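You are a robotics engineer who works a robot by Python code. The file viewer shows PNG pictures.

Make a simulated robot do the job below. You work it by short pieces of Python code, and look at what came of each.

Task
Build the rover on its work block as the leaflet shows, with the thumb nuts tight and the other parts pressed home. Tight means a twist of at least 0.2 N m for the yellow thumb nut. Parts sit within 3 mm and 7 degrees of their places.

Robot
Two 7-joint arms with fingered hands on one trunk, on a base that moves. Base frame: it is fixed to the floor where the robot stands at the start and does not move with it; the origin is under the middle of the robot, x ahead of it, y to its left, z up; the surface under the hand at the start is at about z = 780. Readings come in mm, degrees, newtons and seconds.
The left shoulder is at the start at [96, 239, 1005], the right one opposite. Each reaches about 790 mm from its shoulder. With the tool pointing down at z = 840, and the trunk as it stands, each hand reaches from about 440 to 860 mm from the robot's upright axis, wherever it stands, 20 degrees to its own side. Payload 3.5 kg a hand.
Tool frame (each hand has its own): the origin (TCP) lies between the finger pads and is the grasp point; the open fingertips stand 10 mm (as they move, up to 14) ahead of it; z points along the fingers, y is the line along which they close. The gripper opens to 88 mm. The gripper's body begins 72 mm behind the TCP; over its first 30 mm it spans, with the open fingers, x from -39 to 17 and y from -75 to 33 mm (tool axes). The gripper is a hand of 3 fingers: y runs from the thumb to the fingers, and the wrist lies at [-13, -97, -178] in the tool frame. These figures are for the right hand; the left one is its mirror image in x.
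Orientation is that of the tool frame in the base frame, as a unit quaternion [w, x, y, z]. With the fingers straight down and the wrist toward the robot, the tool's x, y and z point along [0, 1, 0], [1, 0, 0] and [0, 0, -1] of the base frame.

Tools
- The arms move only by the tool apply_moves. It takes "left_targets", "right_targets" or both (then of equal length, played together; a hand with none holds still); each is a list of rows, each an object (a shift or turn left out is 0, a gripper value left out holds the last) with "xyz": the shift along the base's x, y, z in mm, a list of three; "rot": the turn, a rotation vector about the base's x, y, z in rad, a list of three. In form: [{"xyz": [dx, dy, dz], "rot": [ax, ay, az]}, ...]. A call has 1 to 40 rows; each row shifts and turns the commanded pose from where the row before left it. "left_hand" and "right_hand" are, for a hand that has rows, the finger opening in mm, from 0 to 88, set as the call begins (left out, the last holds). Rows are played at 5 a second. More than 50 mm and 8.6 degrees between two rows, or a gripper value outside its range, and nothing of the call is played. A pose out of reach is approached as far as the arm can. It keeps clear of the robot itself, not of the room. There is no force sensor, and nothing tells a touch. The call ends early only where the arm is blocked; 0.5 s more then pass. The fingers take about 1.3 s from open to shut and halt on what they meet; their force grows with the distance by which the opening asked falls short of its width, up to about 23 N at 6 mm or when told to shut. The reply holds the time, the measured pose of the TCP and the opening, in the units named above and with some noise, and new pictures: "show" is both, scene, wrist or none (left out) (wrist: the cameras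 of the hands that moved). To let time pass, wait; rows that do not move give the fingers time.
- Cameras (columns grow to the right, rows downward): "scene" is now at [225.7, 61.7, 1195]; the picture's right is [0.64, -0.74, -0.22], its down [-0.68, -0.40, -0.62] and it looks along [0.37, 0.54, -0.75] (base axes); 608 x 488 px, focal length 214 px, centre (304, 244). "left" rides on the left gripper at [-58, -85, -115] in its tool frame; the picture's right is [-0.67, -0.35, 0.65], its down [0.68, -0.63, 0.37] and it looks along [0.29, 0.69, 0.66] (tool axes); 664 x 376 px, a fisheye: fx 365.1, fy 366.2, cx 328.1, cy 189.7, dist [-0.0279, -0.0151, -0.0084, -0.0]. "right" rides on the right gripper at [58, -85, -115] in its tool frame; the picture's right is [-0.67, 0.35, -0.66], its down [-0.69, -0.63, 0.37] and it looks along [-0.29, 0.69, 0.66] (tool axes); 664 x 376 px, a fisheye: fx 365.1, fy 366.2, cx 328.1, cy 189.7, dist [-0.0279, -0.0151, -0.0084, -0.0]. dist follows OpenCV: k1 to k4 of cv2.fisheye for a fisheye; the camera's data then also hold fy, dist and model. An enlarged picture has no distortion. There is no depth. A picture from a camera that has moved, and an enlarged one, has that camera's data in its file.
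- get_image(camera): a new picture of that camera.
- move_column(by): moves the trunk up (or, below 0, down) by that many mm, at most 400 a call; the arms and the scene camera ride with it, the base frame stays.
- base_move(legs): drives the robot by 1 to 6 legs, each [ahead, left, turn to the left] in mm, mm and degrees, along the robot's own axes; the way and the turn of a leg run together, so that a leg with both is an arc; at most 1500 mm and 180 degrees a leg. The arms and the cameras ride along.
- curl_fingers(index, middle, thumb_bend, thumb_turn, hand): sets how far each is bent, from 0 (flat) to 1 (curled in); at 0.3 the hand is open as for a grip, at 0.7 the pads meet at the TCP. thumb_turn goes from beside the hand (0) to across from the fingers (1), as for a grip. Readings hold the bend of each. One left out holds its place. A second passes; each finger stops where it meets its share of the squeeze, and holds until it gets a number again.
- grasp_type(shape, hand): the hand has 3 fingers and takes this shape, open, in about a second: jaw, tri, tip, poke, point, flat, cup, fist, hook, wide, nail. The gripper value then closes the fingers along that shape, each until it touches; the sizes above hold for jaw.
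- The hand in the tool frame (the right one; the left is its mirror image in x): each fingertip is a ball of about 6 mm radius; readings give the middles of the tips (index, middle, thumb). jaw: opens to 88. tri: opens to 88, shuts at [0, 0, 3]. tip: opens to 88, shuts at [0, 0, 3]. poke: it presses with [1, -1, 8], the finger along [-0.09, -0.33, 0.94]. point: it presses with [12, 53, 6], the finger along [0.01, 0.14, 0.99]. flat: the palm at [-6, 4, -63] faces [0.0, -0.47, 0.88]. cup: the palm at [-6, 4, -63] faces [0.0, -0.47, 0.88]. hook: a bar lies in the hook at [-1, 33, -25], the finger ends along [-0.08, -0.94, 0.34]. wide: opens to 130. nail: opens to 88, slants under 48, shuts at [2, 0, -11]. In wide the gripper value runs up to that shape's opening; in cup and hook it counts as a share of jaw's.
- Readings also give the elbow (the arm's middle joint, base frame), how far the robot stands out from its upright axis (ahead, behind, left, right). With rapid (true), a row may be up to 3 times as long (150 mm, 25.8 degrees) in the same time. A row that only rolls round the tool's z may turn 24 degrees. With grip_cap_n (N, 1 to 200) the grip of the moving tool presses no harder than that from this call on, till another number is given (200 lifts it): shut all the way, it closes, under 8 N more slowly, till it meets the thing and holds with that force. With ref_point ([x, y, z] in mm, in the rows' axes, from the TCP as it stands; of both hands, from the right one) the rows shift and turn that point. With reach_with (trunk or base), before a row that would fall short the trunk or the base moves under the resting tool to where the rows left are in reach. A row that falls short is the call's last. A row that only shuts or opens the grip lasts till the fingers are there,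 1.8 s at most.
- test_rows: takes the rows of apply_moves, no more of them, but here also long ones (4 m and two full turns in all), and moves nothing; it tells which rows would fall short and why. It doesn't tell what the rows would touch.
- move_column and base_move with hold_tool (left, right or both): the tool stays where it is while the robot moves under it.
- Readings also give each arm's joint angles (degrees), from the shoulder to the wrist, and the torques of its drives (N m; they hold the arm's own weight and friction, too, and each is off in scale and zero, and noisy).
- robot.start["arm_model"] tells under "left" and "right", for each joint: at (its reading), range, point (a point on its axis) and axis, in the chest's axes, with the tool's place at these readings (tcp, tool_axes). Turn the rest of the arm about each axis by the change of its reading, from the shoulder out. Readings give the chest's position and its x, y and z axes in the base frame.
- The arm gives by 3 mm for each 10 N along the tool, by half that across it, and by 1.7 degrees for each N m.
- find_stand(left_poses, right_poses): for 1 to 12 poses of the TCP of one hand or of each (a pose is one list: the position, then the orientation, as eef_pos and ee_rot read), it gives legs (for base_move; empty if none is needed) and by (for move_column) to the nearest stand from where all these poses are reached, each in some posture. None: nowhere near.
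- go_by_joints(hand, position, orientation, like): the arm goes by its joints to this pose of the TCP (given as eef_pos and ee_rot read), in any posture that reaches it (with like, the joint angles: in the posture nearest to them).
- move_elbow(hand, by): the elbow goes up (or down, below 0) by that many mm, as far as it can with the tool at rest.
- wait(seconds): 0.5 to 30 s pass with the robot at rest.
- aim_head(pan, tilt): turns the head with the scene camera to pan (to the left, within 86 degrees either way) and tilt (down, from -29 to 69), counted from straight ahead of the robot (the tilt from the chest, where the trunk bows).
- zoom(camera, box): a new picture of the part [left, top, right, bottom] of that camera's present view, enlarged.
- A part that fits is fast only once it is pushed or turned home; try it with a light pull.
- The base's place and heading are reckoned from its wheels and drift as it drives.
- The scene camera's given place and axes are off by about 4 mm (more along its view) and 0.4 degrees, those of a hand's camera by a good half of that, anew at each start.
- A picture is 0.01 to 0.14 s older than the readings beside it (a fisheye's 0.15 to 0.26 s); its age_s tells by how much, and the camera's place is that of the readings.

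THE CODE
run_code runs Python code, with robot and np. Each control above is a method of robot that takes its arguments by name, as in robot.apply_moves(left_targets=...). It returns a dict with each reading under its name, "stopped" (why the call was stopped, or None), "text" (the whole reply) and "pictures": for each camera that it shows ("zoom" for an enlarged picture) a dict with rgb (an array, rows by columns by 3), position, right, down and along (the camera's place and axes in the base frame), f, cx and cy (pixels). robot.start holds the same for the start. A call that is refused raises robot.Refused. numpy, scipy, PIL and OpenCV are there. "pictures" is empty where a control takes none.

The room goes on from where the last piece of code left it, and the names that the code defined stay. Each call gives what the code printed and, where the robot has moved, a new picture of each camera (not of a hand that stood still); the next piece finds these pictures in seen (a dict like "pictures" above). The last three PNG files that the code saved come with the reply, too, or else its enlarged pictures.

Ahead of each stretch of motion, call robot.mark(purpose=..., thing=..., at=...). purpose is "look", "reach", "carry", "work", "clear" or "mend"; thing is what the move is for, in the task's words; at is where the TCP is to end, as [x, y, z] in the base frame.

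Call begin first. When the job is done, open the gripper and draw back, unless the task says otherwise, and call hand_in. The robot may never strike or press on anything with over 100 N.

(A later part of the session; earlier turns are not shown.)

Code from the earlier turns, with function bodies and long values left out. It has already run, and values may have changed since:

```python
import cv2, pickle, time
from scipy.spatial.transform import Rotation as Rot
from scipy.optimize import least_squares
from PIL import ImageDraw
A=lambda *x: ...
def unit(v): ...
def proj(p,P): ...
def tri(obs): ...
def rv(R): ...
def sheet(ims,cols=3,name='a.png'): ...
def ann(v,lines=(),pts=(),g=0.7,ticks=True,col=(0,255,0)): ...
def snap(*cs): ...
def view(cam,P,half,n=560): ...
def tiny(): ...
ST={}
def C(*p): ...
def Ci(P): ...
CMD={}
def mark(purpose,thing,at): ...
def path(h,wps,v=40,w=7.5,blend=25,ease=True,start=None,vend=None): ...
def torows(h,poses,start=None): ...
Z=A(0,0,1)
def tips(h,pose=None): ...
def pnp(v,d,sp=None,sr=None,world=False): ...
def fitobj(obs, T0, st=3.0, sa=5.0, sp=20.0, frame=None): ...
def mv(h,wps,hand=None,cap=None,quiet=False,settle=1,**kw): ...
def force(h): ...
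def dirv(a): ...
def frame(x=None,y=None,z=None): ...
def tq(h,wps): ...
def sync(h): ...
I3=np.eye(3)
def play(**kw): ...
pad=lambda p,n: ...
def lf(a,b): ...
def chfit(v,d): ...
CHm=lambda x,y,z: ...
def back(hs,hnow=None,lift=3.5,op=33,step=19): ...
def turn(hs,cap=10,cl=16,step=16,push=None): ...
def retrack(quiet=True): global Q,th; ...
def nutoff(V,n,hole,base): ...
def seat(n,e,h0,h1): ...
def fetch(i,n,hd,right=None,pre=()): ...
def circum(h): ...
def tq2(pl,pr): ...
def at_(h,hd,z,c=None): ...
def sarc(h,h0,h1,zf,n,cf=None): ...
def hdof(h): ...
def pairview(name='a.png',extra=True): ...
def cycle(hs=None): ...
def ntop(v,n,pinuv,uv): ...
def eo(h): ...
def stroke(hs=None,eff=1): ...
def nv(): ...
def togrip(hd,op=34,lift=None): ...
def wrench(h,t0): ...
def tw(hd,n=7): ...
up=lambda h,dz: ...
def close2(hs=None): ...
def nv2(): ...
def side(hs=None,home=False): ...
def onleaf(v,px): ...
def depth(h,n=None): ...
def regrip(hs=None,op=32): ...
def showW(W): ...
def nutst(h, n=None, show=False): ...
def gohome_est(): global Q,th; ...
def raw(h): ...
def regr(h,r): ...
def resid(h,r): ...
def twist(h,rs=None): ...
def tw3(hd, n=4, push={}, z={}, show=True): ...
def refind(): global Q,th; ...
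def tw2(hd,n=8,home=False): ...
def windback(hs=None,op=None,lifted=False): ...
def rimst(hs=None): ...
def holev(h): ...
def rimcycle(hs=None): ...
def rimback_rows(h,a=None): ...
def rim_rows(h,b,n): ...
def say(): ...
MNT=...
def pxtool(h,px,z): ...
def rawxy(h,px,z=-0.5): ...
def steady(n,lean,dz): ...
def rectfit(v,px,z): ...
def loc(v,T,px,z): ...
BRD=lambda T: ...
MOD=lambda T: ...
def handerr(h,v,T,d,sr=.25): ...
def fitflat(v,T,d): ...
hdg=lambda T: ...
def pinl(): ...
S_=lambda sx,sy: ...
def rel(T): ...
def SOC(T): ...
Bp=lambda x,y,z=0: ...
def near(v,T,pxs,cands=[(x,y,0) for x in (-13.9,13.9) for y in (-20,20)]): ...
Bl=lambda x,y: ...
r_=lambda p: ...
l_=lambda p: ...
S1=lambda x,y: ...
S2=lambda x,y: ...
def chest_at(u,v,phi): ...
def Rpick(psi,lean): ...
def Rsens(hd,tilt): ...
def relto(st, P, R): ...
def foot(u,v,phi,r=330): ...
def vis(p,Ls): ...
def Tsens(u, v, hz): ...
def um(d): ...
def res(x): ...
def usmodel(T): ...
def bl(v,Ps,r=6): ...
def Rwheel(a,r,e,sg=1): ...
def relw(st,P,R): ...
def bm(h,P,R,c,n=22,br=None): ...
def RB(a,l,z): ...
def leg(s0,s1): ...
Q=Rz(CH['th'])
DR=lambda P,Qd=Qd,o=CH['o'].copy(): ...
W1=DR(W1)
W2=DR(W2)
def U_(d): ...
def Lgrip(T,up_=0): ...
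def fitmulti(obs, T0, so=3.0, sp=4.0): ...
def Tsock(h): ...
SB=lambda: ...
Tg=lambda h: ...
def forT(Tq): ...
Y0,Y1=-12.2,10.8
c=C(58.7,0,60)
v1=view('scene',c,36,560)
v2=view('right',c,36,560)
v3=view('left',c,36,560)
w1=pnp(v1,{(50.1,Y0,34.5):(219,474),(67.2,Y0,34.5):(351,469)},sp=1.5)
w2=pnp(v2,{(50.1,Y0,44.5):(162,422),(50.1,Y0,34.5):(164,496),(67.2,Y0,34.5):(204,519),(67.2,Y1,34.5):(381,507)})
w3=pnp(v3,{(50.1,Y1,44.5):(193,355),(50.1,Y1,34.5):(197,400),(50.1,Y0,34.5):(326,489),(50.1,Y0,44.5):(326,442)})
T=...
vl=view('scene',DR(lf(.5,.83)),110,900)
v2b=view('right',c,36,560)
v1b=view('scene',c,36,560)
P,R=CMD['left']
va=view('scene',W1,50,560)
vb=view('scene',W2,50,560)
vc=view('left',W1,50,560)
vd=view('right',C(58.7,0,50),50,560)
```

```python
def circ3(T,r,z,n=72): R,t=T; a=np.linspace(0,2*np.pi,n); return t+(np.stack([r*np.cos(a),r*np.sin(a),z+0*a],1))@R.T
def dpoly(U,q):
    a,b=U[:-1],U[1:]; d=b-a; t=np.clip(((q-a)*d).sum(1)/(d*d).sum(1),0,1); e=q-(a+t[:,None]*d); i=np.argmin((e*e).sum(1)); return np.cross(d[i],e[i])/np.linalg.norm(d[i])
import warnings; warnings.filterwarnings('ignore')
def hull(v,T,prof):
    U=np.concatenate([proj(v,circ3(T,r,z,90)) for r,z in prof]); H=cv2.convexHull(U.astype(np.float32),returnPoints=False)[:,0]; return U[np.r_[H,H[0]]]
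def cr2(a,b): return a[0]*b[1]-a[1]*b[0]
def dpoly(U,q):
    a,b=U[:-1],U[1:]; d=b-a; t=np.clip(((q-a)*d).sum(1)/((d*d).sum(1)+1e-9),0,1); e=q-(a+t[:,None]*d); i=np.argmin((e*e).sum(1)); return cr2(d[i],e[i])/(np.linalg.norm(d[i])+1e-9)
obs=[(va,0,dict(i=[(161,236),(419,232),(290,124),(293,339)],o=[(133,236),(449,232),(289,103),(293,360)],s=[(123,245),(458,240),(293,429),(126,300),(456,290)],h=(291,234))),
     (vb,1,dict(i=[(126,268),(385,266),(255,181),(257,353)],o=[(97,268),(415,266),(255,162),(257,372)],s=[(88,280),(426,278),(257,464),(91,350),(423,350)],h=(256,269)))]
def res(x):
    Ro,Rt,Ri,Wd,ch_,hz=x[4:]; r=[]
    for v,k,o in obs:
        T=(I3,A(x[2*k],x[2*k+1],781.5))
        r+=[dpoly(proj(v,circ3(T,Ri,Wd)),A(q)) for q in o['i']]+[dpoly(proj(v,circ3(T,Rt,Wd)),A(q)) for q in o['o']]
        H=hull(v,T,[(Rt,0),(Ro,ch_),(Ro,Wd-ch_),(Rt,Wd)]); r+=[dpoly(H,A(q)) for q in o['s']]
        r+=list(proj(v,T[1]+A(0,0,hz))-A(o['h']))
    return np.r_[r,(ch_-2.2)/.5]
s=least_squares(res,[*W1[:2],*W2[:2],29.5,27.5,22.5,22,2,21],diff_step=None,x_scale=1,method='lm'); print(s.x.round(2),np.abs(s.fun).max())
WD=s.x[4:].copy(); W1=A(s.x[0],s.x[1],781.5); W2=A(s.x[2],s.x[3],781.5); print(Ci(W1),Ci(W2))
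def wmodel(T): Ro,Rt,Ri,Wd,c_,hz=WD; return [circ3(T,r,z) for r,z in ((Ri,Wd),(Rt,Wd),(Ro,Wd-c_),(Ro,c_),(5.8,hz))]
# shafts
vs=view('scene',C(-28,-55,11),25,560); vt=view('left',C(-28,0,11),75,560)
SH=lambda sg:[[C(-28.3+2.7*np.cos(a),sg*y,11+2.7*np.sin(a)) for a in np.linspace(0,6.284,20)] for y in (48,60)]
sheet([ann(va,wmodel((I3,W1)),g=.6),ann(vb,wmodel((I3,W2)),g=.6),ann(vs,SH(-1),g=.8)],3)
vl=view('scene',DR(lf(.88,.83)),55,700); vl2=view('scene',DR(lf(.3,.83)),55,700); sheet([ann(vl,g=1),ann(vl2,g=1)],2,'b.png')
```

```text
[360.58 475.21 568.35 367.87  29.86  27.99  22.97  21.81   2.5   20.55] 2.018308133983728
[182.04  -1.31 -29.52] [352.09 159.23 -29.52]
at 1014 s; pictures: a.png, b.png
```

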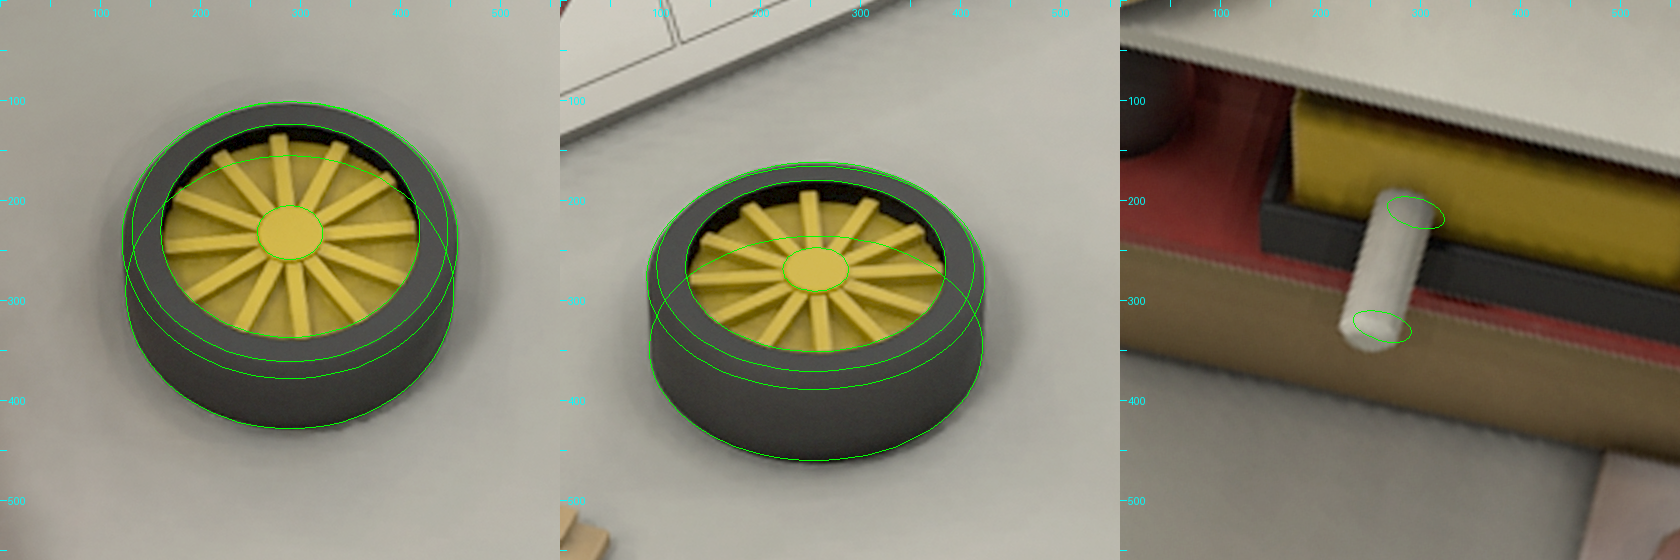

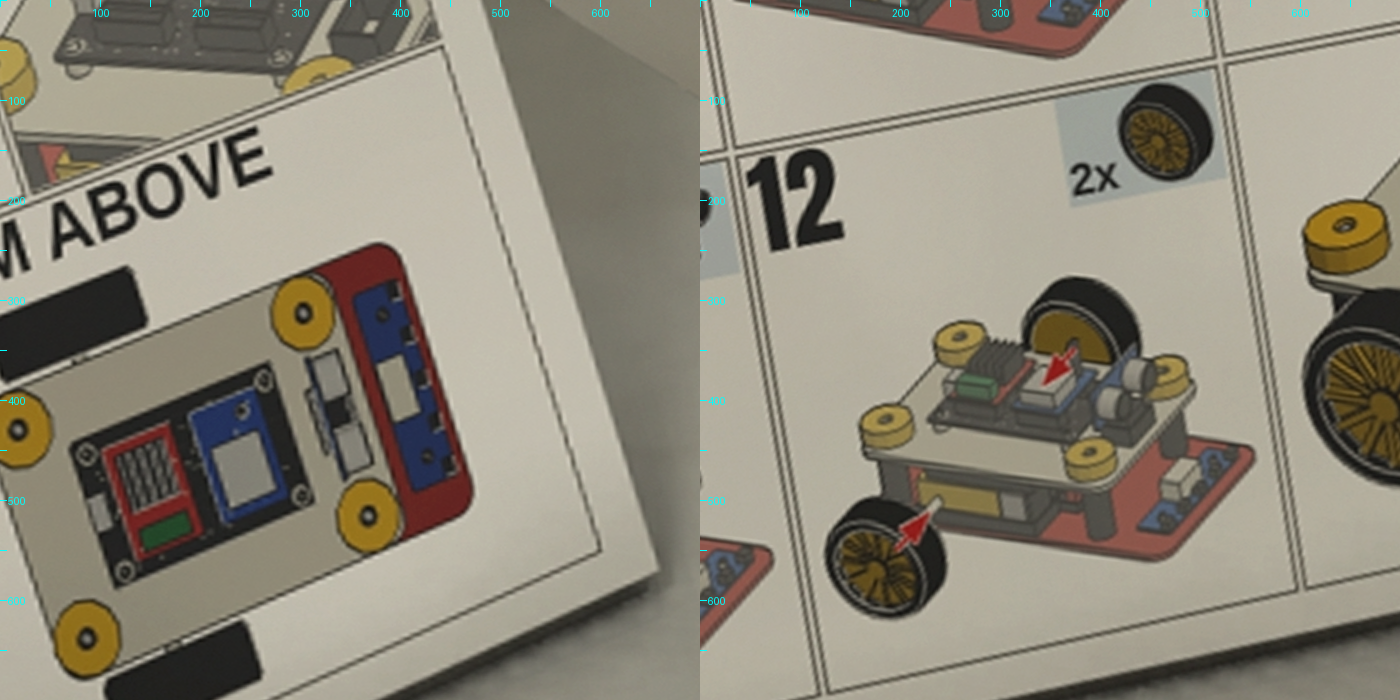

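```python
vr=view('right',C(0,-25,20),75,800); vlf=view('left',C(0,-10,30),85,800)
sheet([ann(vr,SH(-1)+SH(1),g=.7),ann(vlf,SH(-1)+SH(1),g=.7)],2); print(S_(1,1),Bp(36.7,20.8))
```

```text
(58.7, 36.7, 46.2) (36.400000000000006, 20.2, 41.3)
at 1014 s; pictures: a.png
```

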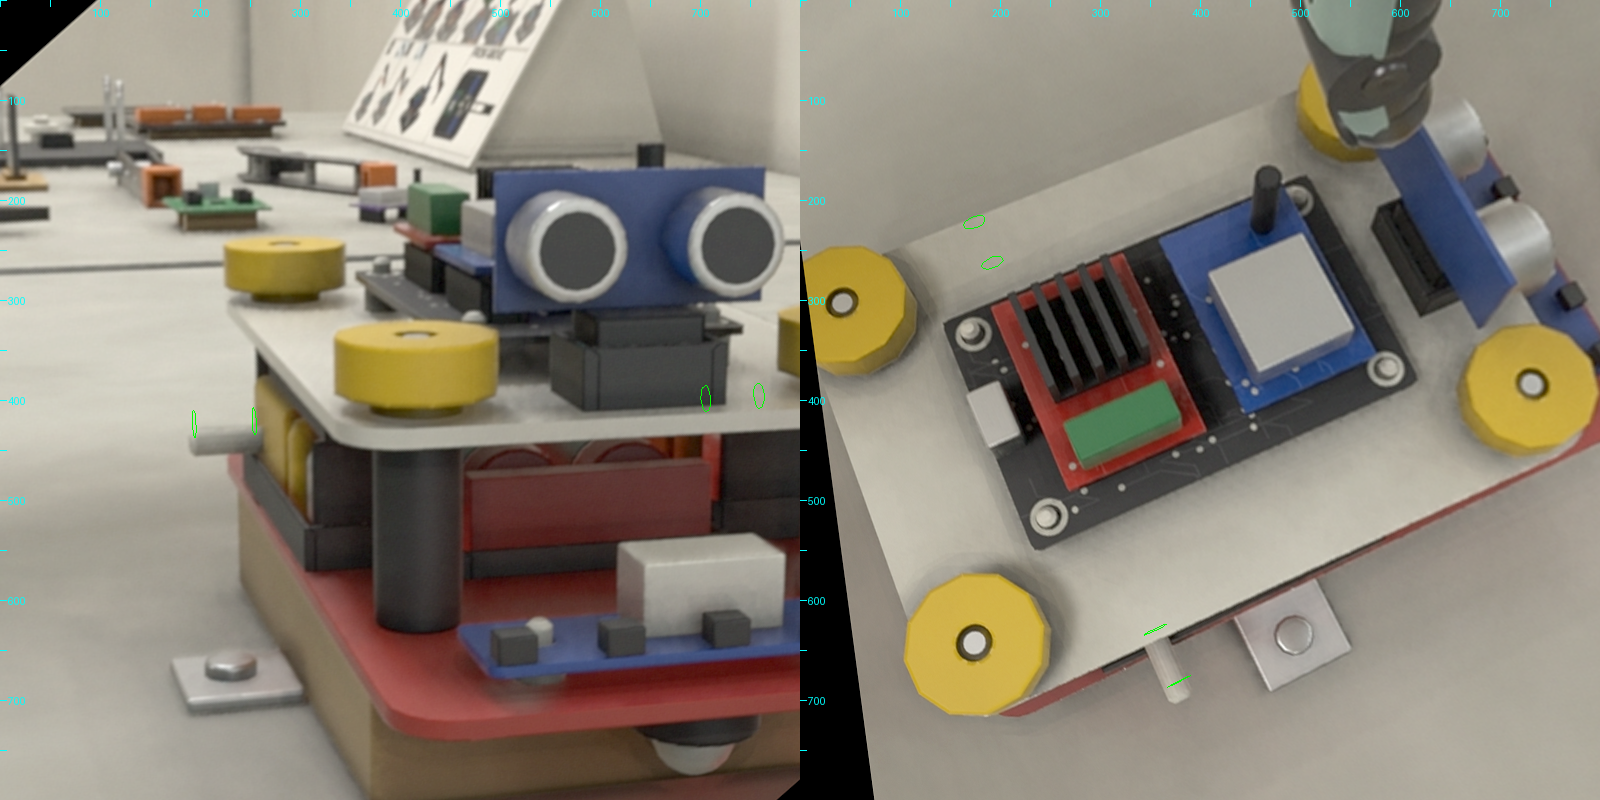

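```python
wr=pnp(vr,{S_(-1,-1):(286,244),S_(1,-1):(417,333),(50.1,Y0,44.5):(549,336),(67.2,Y0,34.5):(588,410),(67.2,Y1,34.5):(727,404)})
wl=pnp(vlf,{S_(-1,1):(42,301),S_(-1,-1):(174,642),S_(1,-1):(731,384)})
X,r=tri([(wr,(190,441)),(wl,(383,698)),(vs,(250,337))]); print('tip',Ci(X).round(1),r)
Xc,Yc=Q[:,0],Q[:,1]
eR,eL=32,42
def wgrip(Wp,hd,e,hc=12.5):
    R=Rwheel(Z,dirv(20+hd),e); xo=-2 if True else 2
    return Wp+A(0,0,hc),R
sync('left'); sync('right')
for hdR in (-120,-135):
    Rp=Rwheel(Z,dirv(20+hdR),eR); Pp=W2+A(0,0,16); Rm=Rwheel(-Yc,Z,eR)
    print('R',hdR,tq('right',[(Pp+A(0,0,60),Rp),(Pp,Rp),(Pp+A(0,0,70),Rp),(C(60,-120,70),Rm),(C(-29,-90,11),Rm),(C(-29,-58,11),Rm)]))
for hdL in (-140,-150):
    Rp=Rwheel(Z,dirv(20+hdL),eL); Pp=W1+A(0,0,16); Rm=Rwheel(Yc,Z,eL)
    print('L',hdL,tq('left',[(Pp+A(0,0,110),Rp),(Pp,Rp),(Pp+A(0,0,150),Rp),(C(-10,105,90),Rm),(C(-29,90,11),Rm),(C(-29,58,11),Rm)]))
tiny()
```

```text
pnp right [0.23 2.68 1.59 0.25 0.12 0.18] px [1.1 1.9 6.8 3.2 2. ]
pnp left [ 2.01  1.01  0.18 -0.2   0.    0.19] px [1.  0.8 0.5]
tip [-28.8 -61.5  11.7] [0.04 0.29 0.29]
sync left [-0.03 -0.27 -0.09] read [-0.67 -0.82 -0.43]
sync right [0.82 0.18 0.77] read [0.18 2.37 0.53]
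R -120 every row is in reach
R -135 right hand would fall short: row 1, 2, 3, 4 (row 1: joint 6, 7 at its end (1 is at the shoulder); short by 143.0 mm and 81.0 degrees; another posture 
L -140 left hand would fall short: row 2, 3 (row 2: the arm would meet the other arm; short by 100.0 mm and 0.0 degrees; another posture of the arm reaches t
L -150 left hand would fall short: row 2, 3 (row 2: the arm would meet the other arm; short by 94.0 mm and 0.0 degrees; another posture of the arm reaches th
at 1014 s; pictures: scene, a.png
```

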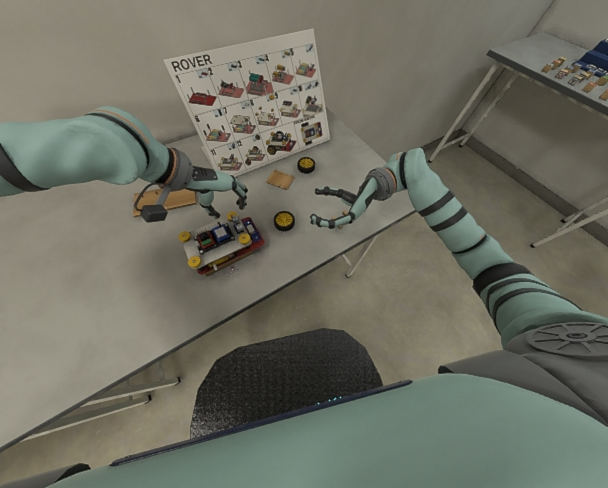

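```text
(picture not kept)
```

```python
eR,eL=38,43; hdR,hdL=-128,-145
rR,rL=dirv(20+hdR),dirv(20+hdL)
RpR,RpL=Rwheel(Z,rR,eR),Rwheel(Z,rL,eL)
PpR=W2+A(0,0,14.8)+rR*1.2; PpL=W1+A(0,0,11.8)+rL*2.6
for h,P,R,Wp,r in (('right',PpR,RpR,W2,rR),('left',PpL,RpL,W1,rL)):
    sx=1 if h=='right' else -1
    print(h,[((P+R@A(x*sx,y,2.5)-Wp)@np.stack([r,Z],1)).round(1) for x,y in ((5,36),(-9,36),(0,-36))],'cam',Ci(P+R@A(58*sx,-85,-115)).round())
RmR,RmL=Rwheel(-Yc,Z,eR),Rwheel(Yc,Z,eL)
P0,R0=CMD['right']
Rmid=frame(y=-Z,z=unit(R0[:,2]+RpR[:,2])); 
preR=PpR+A(0,0,45); preL=PpL+A(0,0,45)
p1r=path('right',[((P0+preR)/2+A(0,0,35),Rmid),(preR,RpR)],v=40,w=8.3,blend=40)
p1l=path('left',[(preL+A(0,0,85)-Xc*25,Rot.from_rotvec(.75*rv(RpL@CMD['left'][1].T)).as_matrix()@CMD['left'][1]),(preL,RpL)],v=14,w=4,blend=40)
print(len(p1r),len(p1l))
n=max(len(p1r),len(p1l)); p1l=[CMD['left']]*(n-len(p1l))+p1l; p1r=pad(p1r,n)
print(tq2(p1l,p1r))
def coarse(p,k=3): return p[k-1::k]+[p[-1]]
half=lambda Ra,Rb,t:Rot.from_rotvec(t*rv(Rb@Ra.T)).as_matrix()@Ra
wl_=[(PpL+A(0,0,50),RpL),(C(140,70,85),half(RpL,RmL,.45)),(C(10,105,60),RmL),(C(-29,82,11),RmL)]
wr_=[(PpR+A(0,0,50),RpR),(C(220,-30,75),half(RpR,RmR,.45)),(C(20,-105,55),RmR),(C(-29,-82,11),RmR)]
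al_=coarse(p1l,4)+[(PpL,RpL)]+wl_+[(C(-29,58,11),RmL)]; ar_=coarse(p1r,4)+[(PpR,RpR)]+wr_+[(C(-29,-58,11),RmR)]
print(len(al_),robot.test_rows(left_targets=torows('left',al_),right_targets=torows('right',ar_))['text'][:900])
tiny()
```

```text
right [array([-3.8, 17.2]), array([4.8, 6.2]), array([-0.8, 13.3])] cam [345.  58. 102.]
left [array([4.2, 6.4]), array([-5.4, 16.7]), array([ 0.8, 10.1])] cam [ 187. -153.   18.]
26 18
right hand would fall short: row 15, 16, 17, 18, 19, 20, 21, 22, 23, 24, 25, 26 (row 15: joint 6, 7 at its end (1 is at the shoulder); short by 15.0 mm and 8.0 degrees; another posture of the arm reaches the last pose; with reach_with the robot looks for a place from which the rows are in reach)
13 right hand would fall short: row 4, 5, 6, 7, 8, 9, 10, 11 (row 4: joint 6, 7 at its end (1 is at the shoulder); short by 32.0 mm and 16.0 degrees; another posture of the arm reaches the last pose; with reach_with the robot looks for a place from which the rows are in reach)
left fingertips at the last pose, as now bent (base frame): [[350.0, 668.0, 823.0], [359.0, 671.0, 813.0], [336.0, 718.0, 820.0]]
right fingertips at the last pose, as now bent (base frame): [[224.0, 688.0, 816.0], [234.0, 692.0, 825.0], [251.0, 622.0, 821.0]]
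at 1014 s; pictures: scene, a.png
```

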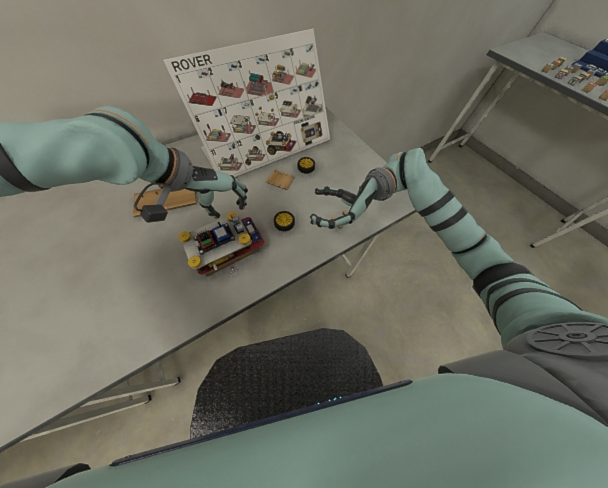

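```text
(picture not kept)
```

```python
zm=np.cos(np.radians(50))*dirv(72)-np.sin(np.radians(50))*Z
Rmid=frame(y=dirv(72),z=zm)
p1r=path('right',[((P0+preR)/2+A(0,0,15),Rmid),(preR,RpR)],v=42,w=8.3,blend=60)
p1l=path('left',[(preL+A(0,0,85)-Xc*25,half(CMD['left'][1],RpL,.75)),(preL,RpL)],v=14,w=4,blend=40)
print(len(p1r),len(p1l))
n=max(len(p1r),len(p1l)); p1l=[CMD['left']]*(n-len(p1l))+p1l; p1r=pad(p1r,n)
print(tq2(p1l,p1r))
print('wrist z',[int((P+R@A(-13,-97,-178))[2]) for P,R in p1r]); print('cam z',[int((P+R@A(58,-85,-115))[2]) for P,R in p1r])
print('left cam',[Ci(P+R@A(-58,-85,-115)).round().astype(int).tolist() for P,R in p1l[-18::2]])
al_=coarse(p1l,4)+[(PpL,RpL)]+wl_+[(C(-29,58,11),RmL)]; ar_=coarse(p1r,4)+[(PpR,RpR)]+wr_+[(C(-29,-58,11),RmR)]
try: print(len(al_),robot.test_rows(left_targets=torows('left',al_),right_targets=torows('right',ar_))['text'][:600])
except Exception as e: print(e)
tiny()
```

```text
27 18
every row is in reach
wrist z [982, 980, 977, 973, 970, 969, 969, 970, 971, 974, 977, 981, 983, 980, 973, 965, 957, 951, 947, 943, 941, 939, 939, 939, 940, 940, 940]
cam z [906, 903, 899, 896, 894, 894, 897, 901, 906, 913, 921, 931, 939, 943, 944, 943, 943, 944, 946, 948, 950, 952, 955, 956, 957, 957, 957]
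left cam [[-19, -68, 230], [9, -86, 224], [39, -103, 216], [69, -117, 205], [100, -130, 193], [127, -140, 173], [149, -146, 146], [166, -150, 112], [181, -153, 76]]
13 every row is in reach
left fingertips at the last pose, as now bent (base frame): [[350.0, 668.0, 823.0], [359.0, 671.0, 814.0], [336.0, 718.0, 820.0]]
right fingertips at the last pose, as now bent (base frame): [[224.0, 688.0, 816.0], [234.0, 692.0, 825.0], [251.0, 622.0, 821.0]]
at 1014 s; pictures: scene, a.png
```

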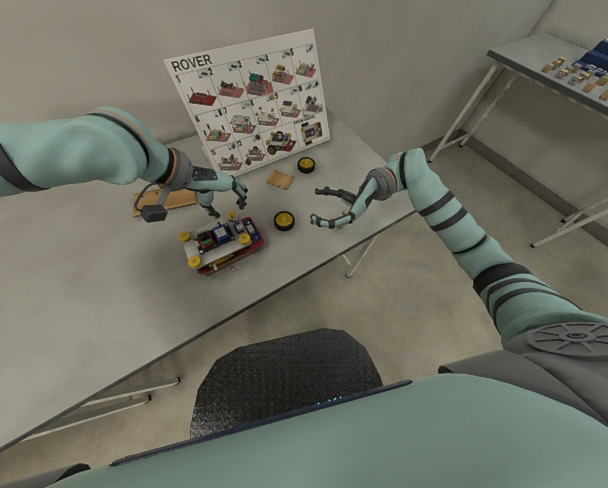

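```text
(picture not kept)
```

```python
mark('reach','wheels',PpR)
play(left=pad(p1l,n+2),right=pad(p1r,n+2),lh=80,rh=80)
snap()
T1,T2=(I3,W1),(I3,W2)
va=view('scene',W1+A(0,0,30),70,560); vb=view('scene',W2+A(0,0,30),70,560)
ims=[ann(va,wmodel(T1)+bl(va,tips('left')),g=.6),ann(vb,wmodel(T2)+bl(vb,tips('right')),g=.6)]
sheet(ims,2)
vc=view('left',W1+A(0,0,20),55,560); vd=view('right',W2+A(0,0,20),55,560)
sheet([ann(vc,wmodel(T1),g=.6),ann(vd,wmodel(T2),g=.6)],2,'b.png')
```

```text
left t 1020.4 at [357.9 473.5 836.5] err [-1.19  0.42 -1.8 ] rot [ 0.16 -0.03  0.28] w 79.5 q [ 104    8 -104   92   74 -109  103] elb [ 234.  672. 1121.] trunk -199.0
right t 1020.4 at [567.8 366.2 840.5] err [-0.18 -0.53 -0.8 ] rot [ 0.13 -0.27 -0.05] w 80.9 q [  85   52 -102   70  150    8   14] elb [ 208.  144. 1094.] trunk -199.0
at 1020 s; pictures: scene, right, left, a.png, b.png
```

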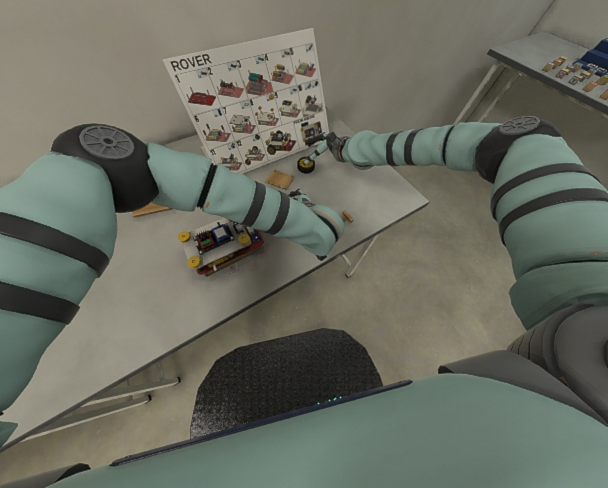

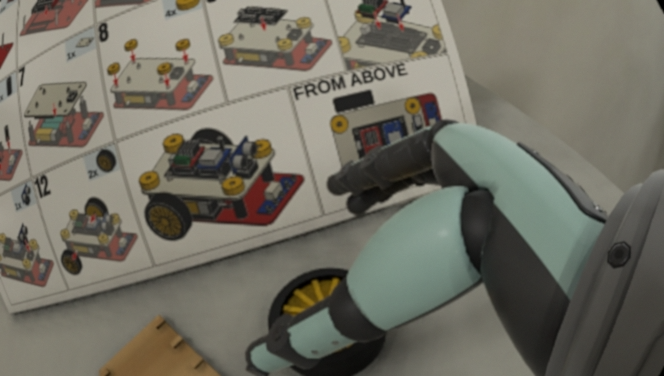

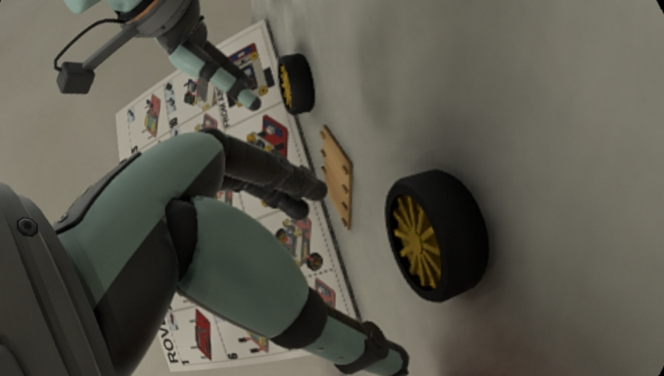

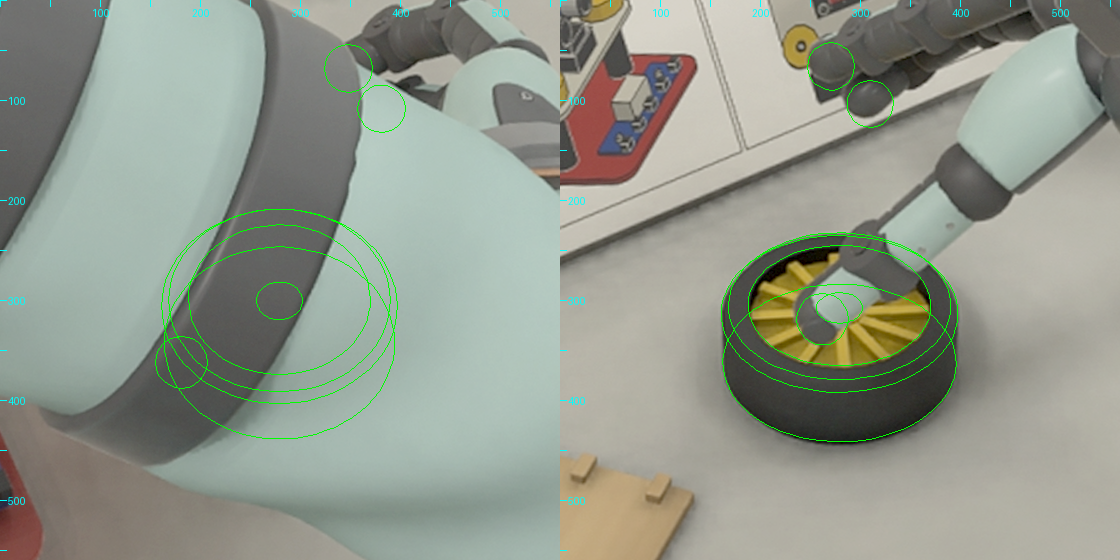

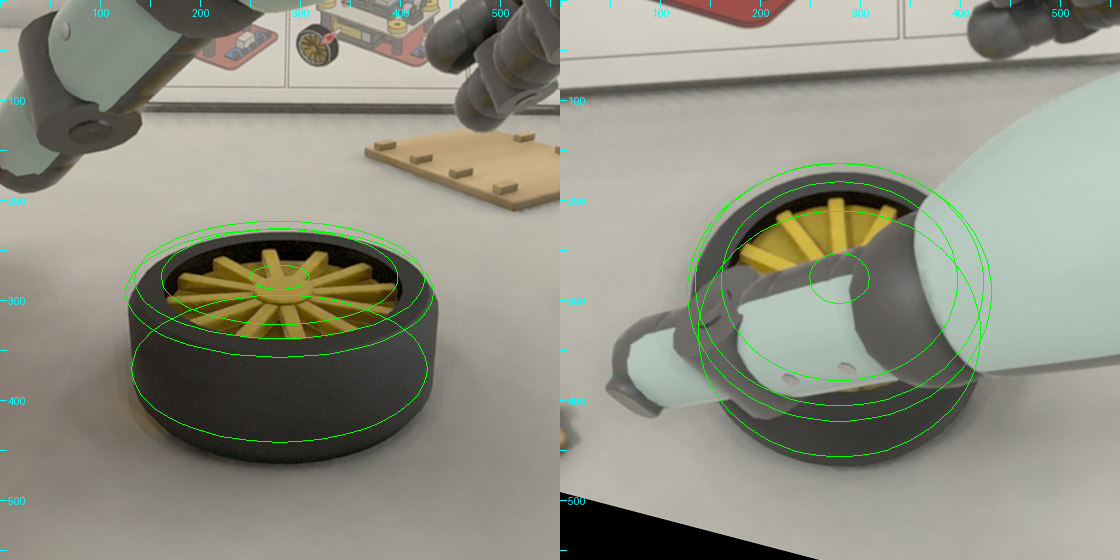

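```python
print(MNT); tiny()
```

```text
{'left': (array([ -58.,  -85., -115.]), array([[-0.67, -0.35,  0.65],
       [ 0.68, -0.63,  0.37],
       [ 0.29,  0.69,  0.66]])), 'right': (array([  58.,  -85., -115.]), array([[-0.67,  0.35, -0.66],
       [-0.69, -0.63,  0.37],
       [-0.29,  0.69,  0.66]]))}
at 1020 s; pictures: a.png
```

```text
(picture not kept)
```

```python
from scipy.ndimage import map_coordinates, gaussian_filter
def wpts(v,T):
    Ro,Rt,Ri,Wd,c_,hz=WD; a=np.linspace(0,2*np.pi,120,endpoint=False)
    M=np.concatenate([np.stack([r*np.cos(a),r*np.sin(a),z+0*a],1) for r,z in ((Rt,0),(Ro,c_),(Ro,Wd-c_),(Rt,Wd))])
    U=proj(v,M@T[0].T+T[1]); H=cv2.convexHull(U.astype(np.float32),returnPoints=False)[:,0]; cen=U.mean(0); out=[]
    for i,j in zip(H,np.roll(H,-1)):
        d=U[j]-U[i]; l=np.linalg.norm(d); nn=A(d[1],-d[0])/l; nn*=np.sign(nn@(U[i]-cen)); k=max(1,int(l/8))
        for t in (np.arange(k)+.5)/k: out.append((M[i]+t*(M[j]-M[i]),nn,0))
    cz=(v['position']-T[1])@T[0][:,2]
    for z,ok in ((Wd,cz>Wd+25),(0,cz<-25)):
        if ok:
            M=np.stack([Ri*np.cos(a),Ri*np.sin(a),z+0*a],1); U=proj(v,M@T[0].T+T[1]); cen=U.mean(0)
            for i in range(len(M)):
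                d=U[(i+1)%len(M)]-U[i-1]; nn=A(d[1],-d[0])/np.linalg.norm(d); nn*=np.sign(nn@(U[i]-cen)); out.append((M[i],nn,1))
    return A([o[0] for o in out]),A([o[1] for o in out]),A([o[2] for o in out])
def wedges(v,T,rg):
    if 'lum' not in v:
        im=gaussian_filter(np.sqrt(v['rgb'].astype(float)/255),(1,1,0))*255; v['lum']=im.mean(2); v['yel']=(im[...,0]+im[...,1])/2-im[...,2]
    M,N,K=wpts(v,T); U=proj(v,M@T[0].T+T[1]); s=np.arange(-rg-3,rg+3.01,.5); S=U[:,None]+s[None,:,None]*N[:,None]
    g=lambda im:map_coordinates(im,[S[...,1]-.5,S[...,0]-.5],order=1,mode='constant',cval=np.nan)
    Lm,Ye=g(v['lum']),g(v['yel']); dL=Lm[:,8:-4]-Lm[:,4:-8]; dY=Ye[:,8:-4]-Ye[:,4:-8]; Lin,Lout,Yin,Yout=Lm[:,:-12],Lm[:,12:],Ye[:,:-12],Ye[:,12:]
    s0=np.where((Lin<150)&(np.abs(Yin)<14)&(Lout>Lin+22),dL,0)
    s1=np.where((Lout<160)&(np.abs(Yout)<14),np.maximum(np.where(Yin>25,-dY,0),np.where(Lin<Lout-14,dL,0)),0)
    sc=np.nan_to_num(np.where(K[:,None]==0,s0,s1)); i=sc.argmax(1); ok=(sc.max(1)>12)&(i>0)&(i<sc.shape[1]-1)
    return M[ok],(U+s[6:-6][i][:,None]*N)[ok],N[ok]
def wfit(vs,T0,ranges=(26,14,7,4,3),sp=8.,sa=6.,quiet=False):
    cur=lambda x:(Rot.from_rotvec(T0[0]@np.radians(A(x[3],x[4],0))).as_matrix()@T0[0],T0[1]+x[:3]); x=np.zeros(5)
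    for rg in ranges:
        E=[wedges(v,cur(x),rg) for v in vs]; c=max(.7,rg/5)
        def res(x): R,t=cur(x); return [((proj(v,M@R.T+t)-U)*N).sum(1) for v,(M,U,N) in zip(vs,E)]
        def f(x): r=np.concatenate(res(x)); return np.r_[r/(1+(r/c)**2)**.4/3,x[:3]/sp,x[3:]/sa]
        s=least_squares(f,x); x=s.x
    for v,r,(M,U,N) in zip(vs,res(x),E): v['E']=U[np.abs(r)<1.5]
    if not quiet: print('wfit',[(v['cam'],len(v['E']),len(r),np.sqrt(np.mean(r[np.abs(r)<1.5]**2)).round(2)) for v,r in zip(vs,res(x))],'sd',np.sqrt(np.diag(np.linalg.inv(s.jac.T@s.jac))).round(2))
    return cur(x)
def wshow(v,T,extra=[],g=.6):
    im=ann(v,wmodel(T)[:1]+extra,g=g); d=ImageDraw.Draw(im); d.line([tuple(q-.5) for q in hull(v,T,[(WD[1],0),(WD[0],WD[4]),(WD[0],WD[3]-WD[4]),(WD[1],WD[3])])],fill=(0,255,0))
    for u,w in v.get('E',[]): d.ellipse([u-1.5,w-1.5,u+.5,w+.5],fill=(255,0,255))
    return im
Ta=wfit([vc],T1,sa=.4); Tb=wfit([vd],T2,sa=.4); Tc=wfit([vb],T2,sa=.4)
rd=lambda h,v:v['pos0']-CMD[h][1]@MNT[h][0]-CMD[h][0]
eLh=W1-Ta[1]+rd('left',vc); eRh=W2-Tb[1]+rd('right',vd)
print('left err',eLh.round(1),rd('left',vc).round(1),'right err',eRh.round(1),rd('right',vd).round(1),'scene',(Tc[1]-W2).round(1))
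sheet([wshow(vc,Ta),wshow(vd,Tb),wshow(vb,Tc)],3)
```

```text
wfit [('left', 248, 259, np.float64(0.52))] sd [0.37 0.18 0.19 0.23 0.24]
wfit [('right', 123, 126, np.float64(0.38))] sd [0.29 0.18 0.44 0.39 0.38]
wfit [('scene', 216, 227, np.float64(0.53))] sd [1.49 0.38 1.35 0.33 0.32]
left err [ 0.8  0.5 -0.7] [-1.1 -0.9 -2.2] right err [ 2.2  0.7 -0.2] [ 0.7 -0.4 -1. ] scene [ 2.1 -0.5 -2.3]
at 1020 s; pictures: a.png
```

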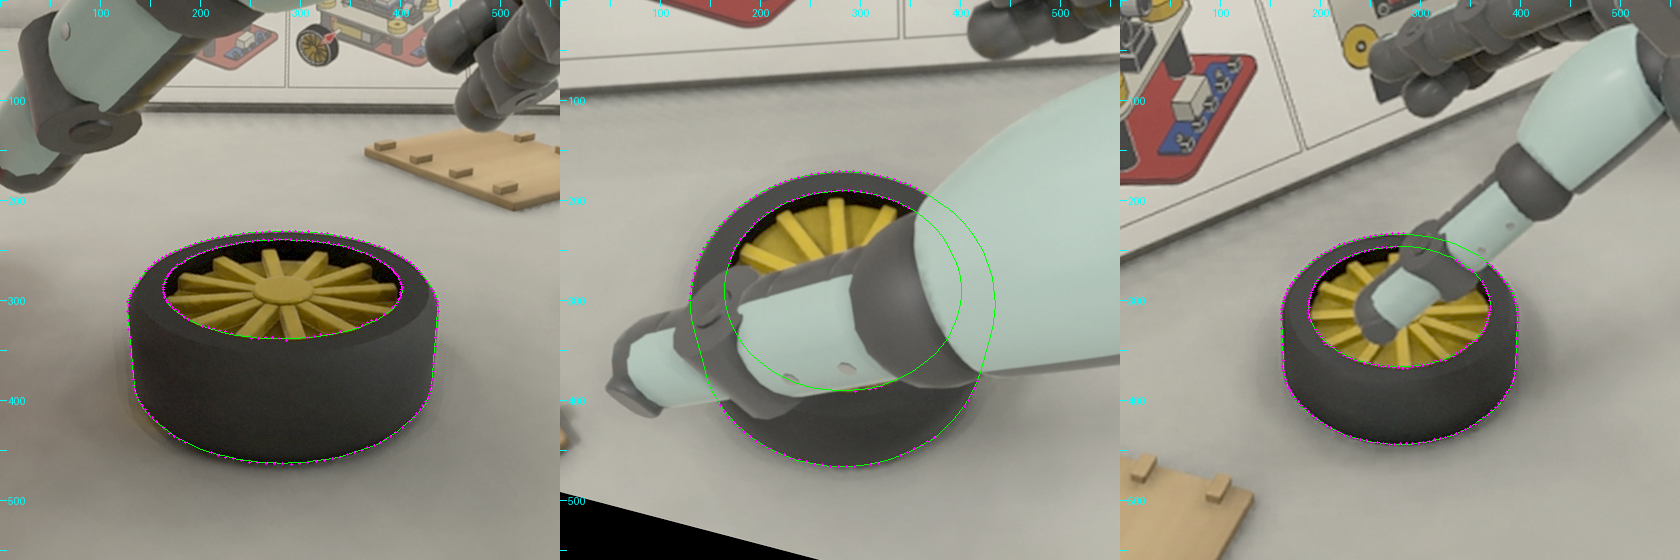

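```python
GL=PpL-0.7*eLh; GR=PpR-0.5*eRh-A(0,0,.4)
pl=path('left',[(GL,RpL)],v=16,vend=4); pr_=path('right',[(GR,RpR)],v=16,vend=4); n=max(len(pl),len(pr_))+2
mark('reach','wheels',GR)
play(left=pad(pl,n),right=pad(pr_,n))
snap()
vc=view('left',W1+A(0,0,12),55,560); vd=view('right',W2+A(0,0,12),55,560); vb=view('scene',W2+A(0,0,12),60,560); ve=view('left',W2+A(0,0,20),55,560)
Ta=wfit([vc],T1,sa=.4); Tb=wfit([vd],T2,sa=.4)
for h,v,T,r in (('left',vc,Ta,rL),('right',vd,Tb,rR)):
    R=CMD[h][1]; P=CMD[h][0]+rd(h,v); print(h,((A(tips(h,(P,R)))-T[1])@np.stack([r,np.cross(Z,r),Z],1)).round(1).tolist())
sheet([wshow(vc,Ta),wshow(vd,Tb),ann(vb,bl(vb,tips('right')),g=.6)],3); sheet([ann(ve,g=.6)],1,'b.png')
```

```text
left t 1022.3 at [359.1 474.2 793.8] err [0.56 1.5  0.02] rot [ 0.21 -0.12  0.26] w 79.5 q [  98    5 -108   86   69 -106  103] elb [ 231.  669. 1089.] trunk -199.0
right t 1022.3 at [567.5 365.6 795.2] err [ 0.62 -0.78 -0.81] rot [ 0.07 -0.45 -0.04] w 80.9 q [ 75  47 -92  63 144   5  13] elb [ 201.  153. 1048.] trunk -199.0
wfit [('left', 95, 96, np.float64(0.49))] sd [0.66 0.27 0.22 0.31 0.26]
wfit [('right', 166, 170, np.float64(0.41))] sd [0.38 0.18 0.36 0.34 0.29]
left [[0.8, 47.2, 4.6], [-8.6, 46.3, 15.8], [-1.6, -46.4, 10.5]]
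right [[-5.4, 47.1, 16.1], [4.7, 46.7, 5.0], [-1.1, -45.8, 12.6]]
at 1022 s; pictures: scene, right, left, a.png, b.png
```

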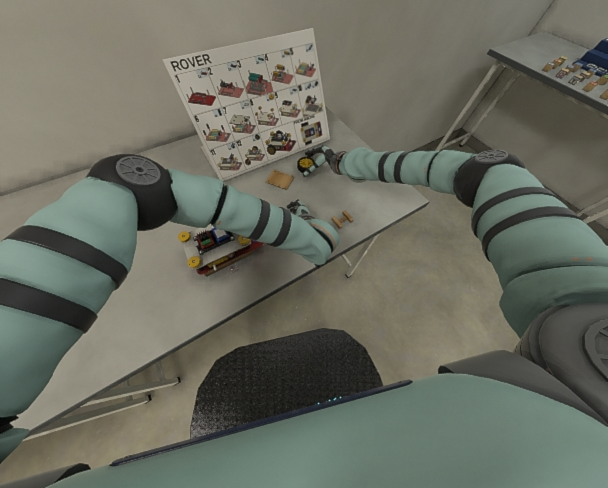

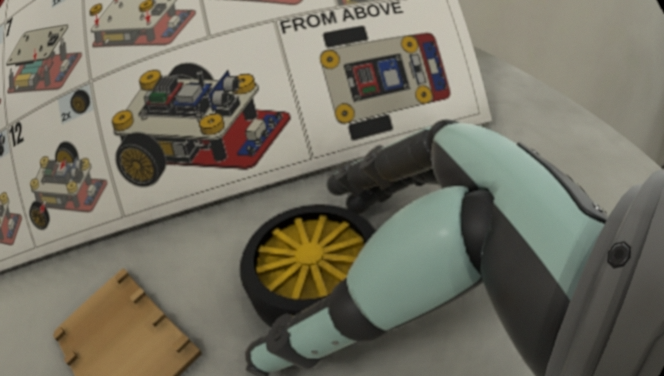

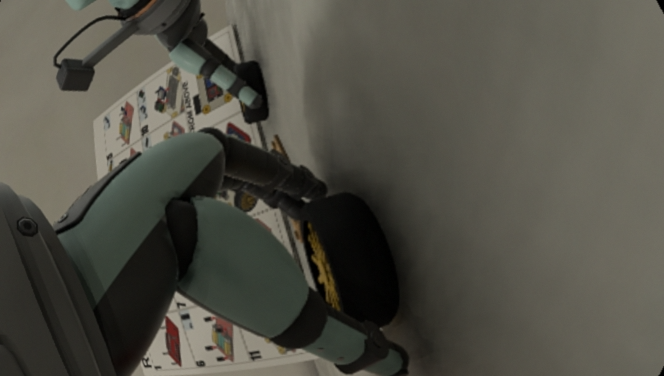

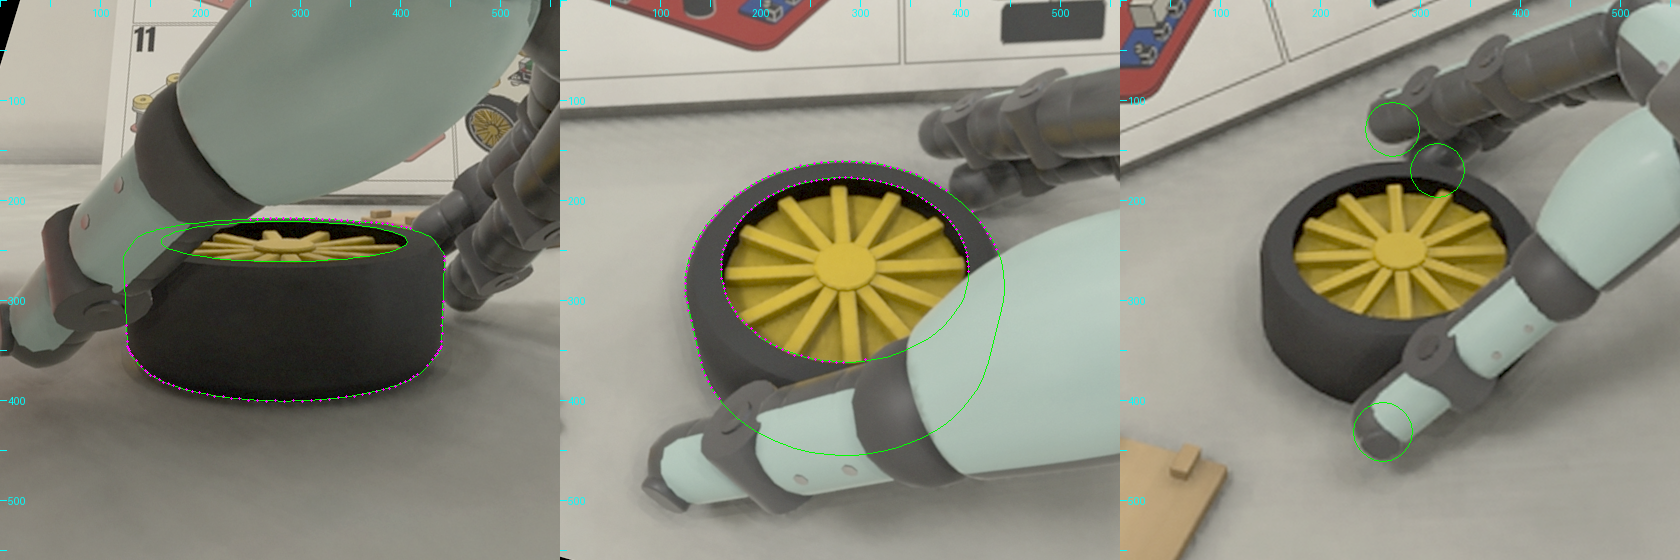

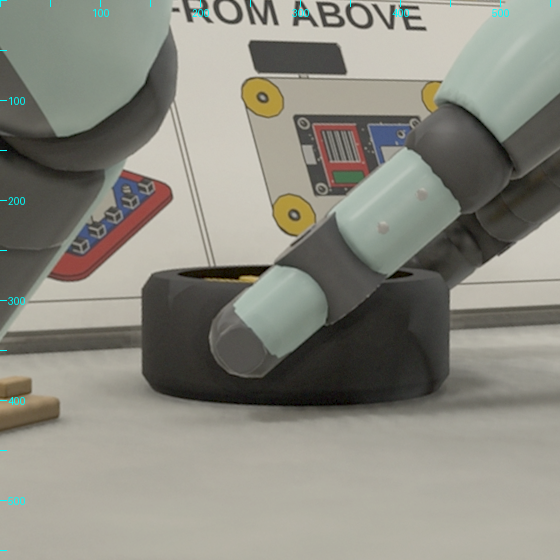

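```python
GL2=GL+rL*1.8+A(0,0,.6); GR2=GR+rR*.5+A(0,0,.3)
play(left=[(GL2,RpL)],right=[(GR2,RpR)],lh=53,rh=53,cap=200,quiet=True)
play(left=[(GL2,RpL)]*2,right=[(GR2,RpR)]*2)
print(ST['left_fingertips'],ST['right_fingertips'])
if ST['left_gripper_width']>54 and ST['right_gripper_width']>54:
    mark('carry','wheels',GR2+A(0,0,40))
    pl=path('left',[(GL2+A(0,0,40),RpL)],v=14); pr_=path('right',[(GR2+A(0,0,40),RpR)],v=14); n=max(len(pl),len(pr_))+2
    play(left=pad(pl,n),right=pad(pr_,n))
    print(ST['left_fingertips'],ST['right_fingertips'])
snap()
dl=CMD['left'][0]-GL; dr=CMD['right'][0]-GR
vc=view('left',W1+dl+A(0,0,12),50,560); vd=view('right',W2+dr+A(0,0,12),50,560); ve=view('left',W2+dr+A(0,0,12),50,560)
Ta=wfit([vc],(I3,Ta[1]+dl)); Tb=wfit([vd],(I3,Tb[1]+dr))
print('tilts',Ta[0][:,2].round(3),Tb[0][:,2].round(3))
sheet([wshow(vc,Ta),wshow(vd,Tb),ann(ve,g=.6)],3)
```

```text
left t 1024.0 at [356.1 470.8 792.9] err [-1.41 -0.42 -1.48] rot [ 0.12 -0.05  0.38] w 55.2 q [  98    5 -107   86   69 -107  103] elb [ 227.  663. 1086.] trunk -198.0
right t 1024.0 at [566.8 365.5 795.9] err [ 0.07 -0.4  -0.41] rot [ 0.13 -0.27 -0.05] w 54.9 q [ 75  47 -92  63 144   5  13] elb [ 203.  149. 1049.] trunk -198.0
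[[-5.0, 34.5, 2.7], [8.4, 34.0, 2.9], [0.1, -33.4, 3.2]] [[5.2, 34.3, 2.7], [-8.5, 33.7, 3.2], [0.0, -34.1, 3.2]]
left t 1025.6 at [356.5 471.1 834.6] err [-1.01 -0.12  0.22] rot [ 0.16 -0.03  0.28] w 54.5 q [ 102    8 -104   91   73 -110  103] elb [ 233.  673. 1115.] trunk -198.0
right t 1025.6 at [566.3 366.3 835.8] err [-0.43  0.4  -0.51] rot [ 0.13 -0.27 -0.05] w 54.7 q [  84   51 -101   70  148    8   15] elb [ 210.  146. 1091.] trunk -198.0
[[-5.0, 34.5, 2.7], [8.4, 34.0, 2.9], [0.1, -33.4, 3.2]] [[4.4, 33.6, 2.9], [-8.5, 33.7, 3.2], [0.0, -34.1, 3.2]]
wfit [('left', 71, 80, np.float64(0.23))] sd [1.03 0.39 0.31 0.48 0.41]
wfit [('right', 163, 166, np.float64(0.43))] sd [0.46 0.21 0.42 0.52 0.4 ]
tilts [0.01 0.02 1.  ] [-0.01 -0.02  1.  ]
at 1026 s; pictures: scene, right, left, a.png
```

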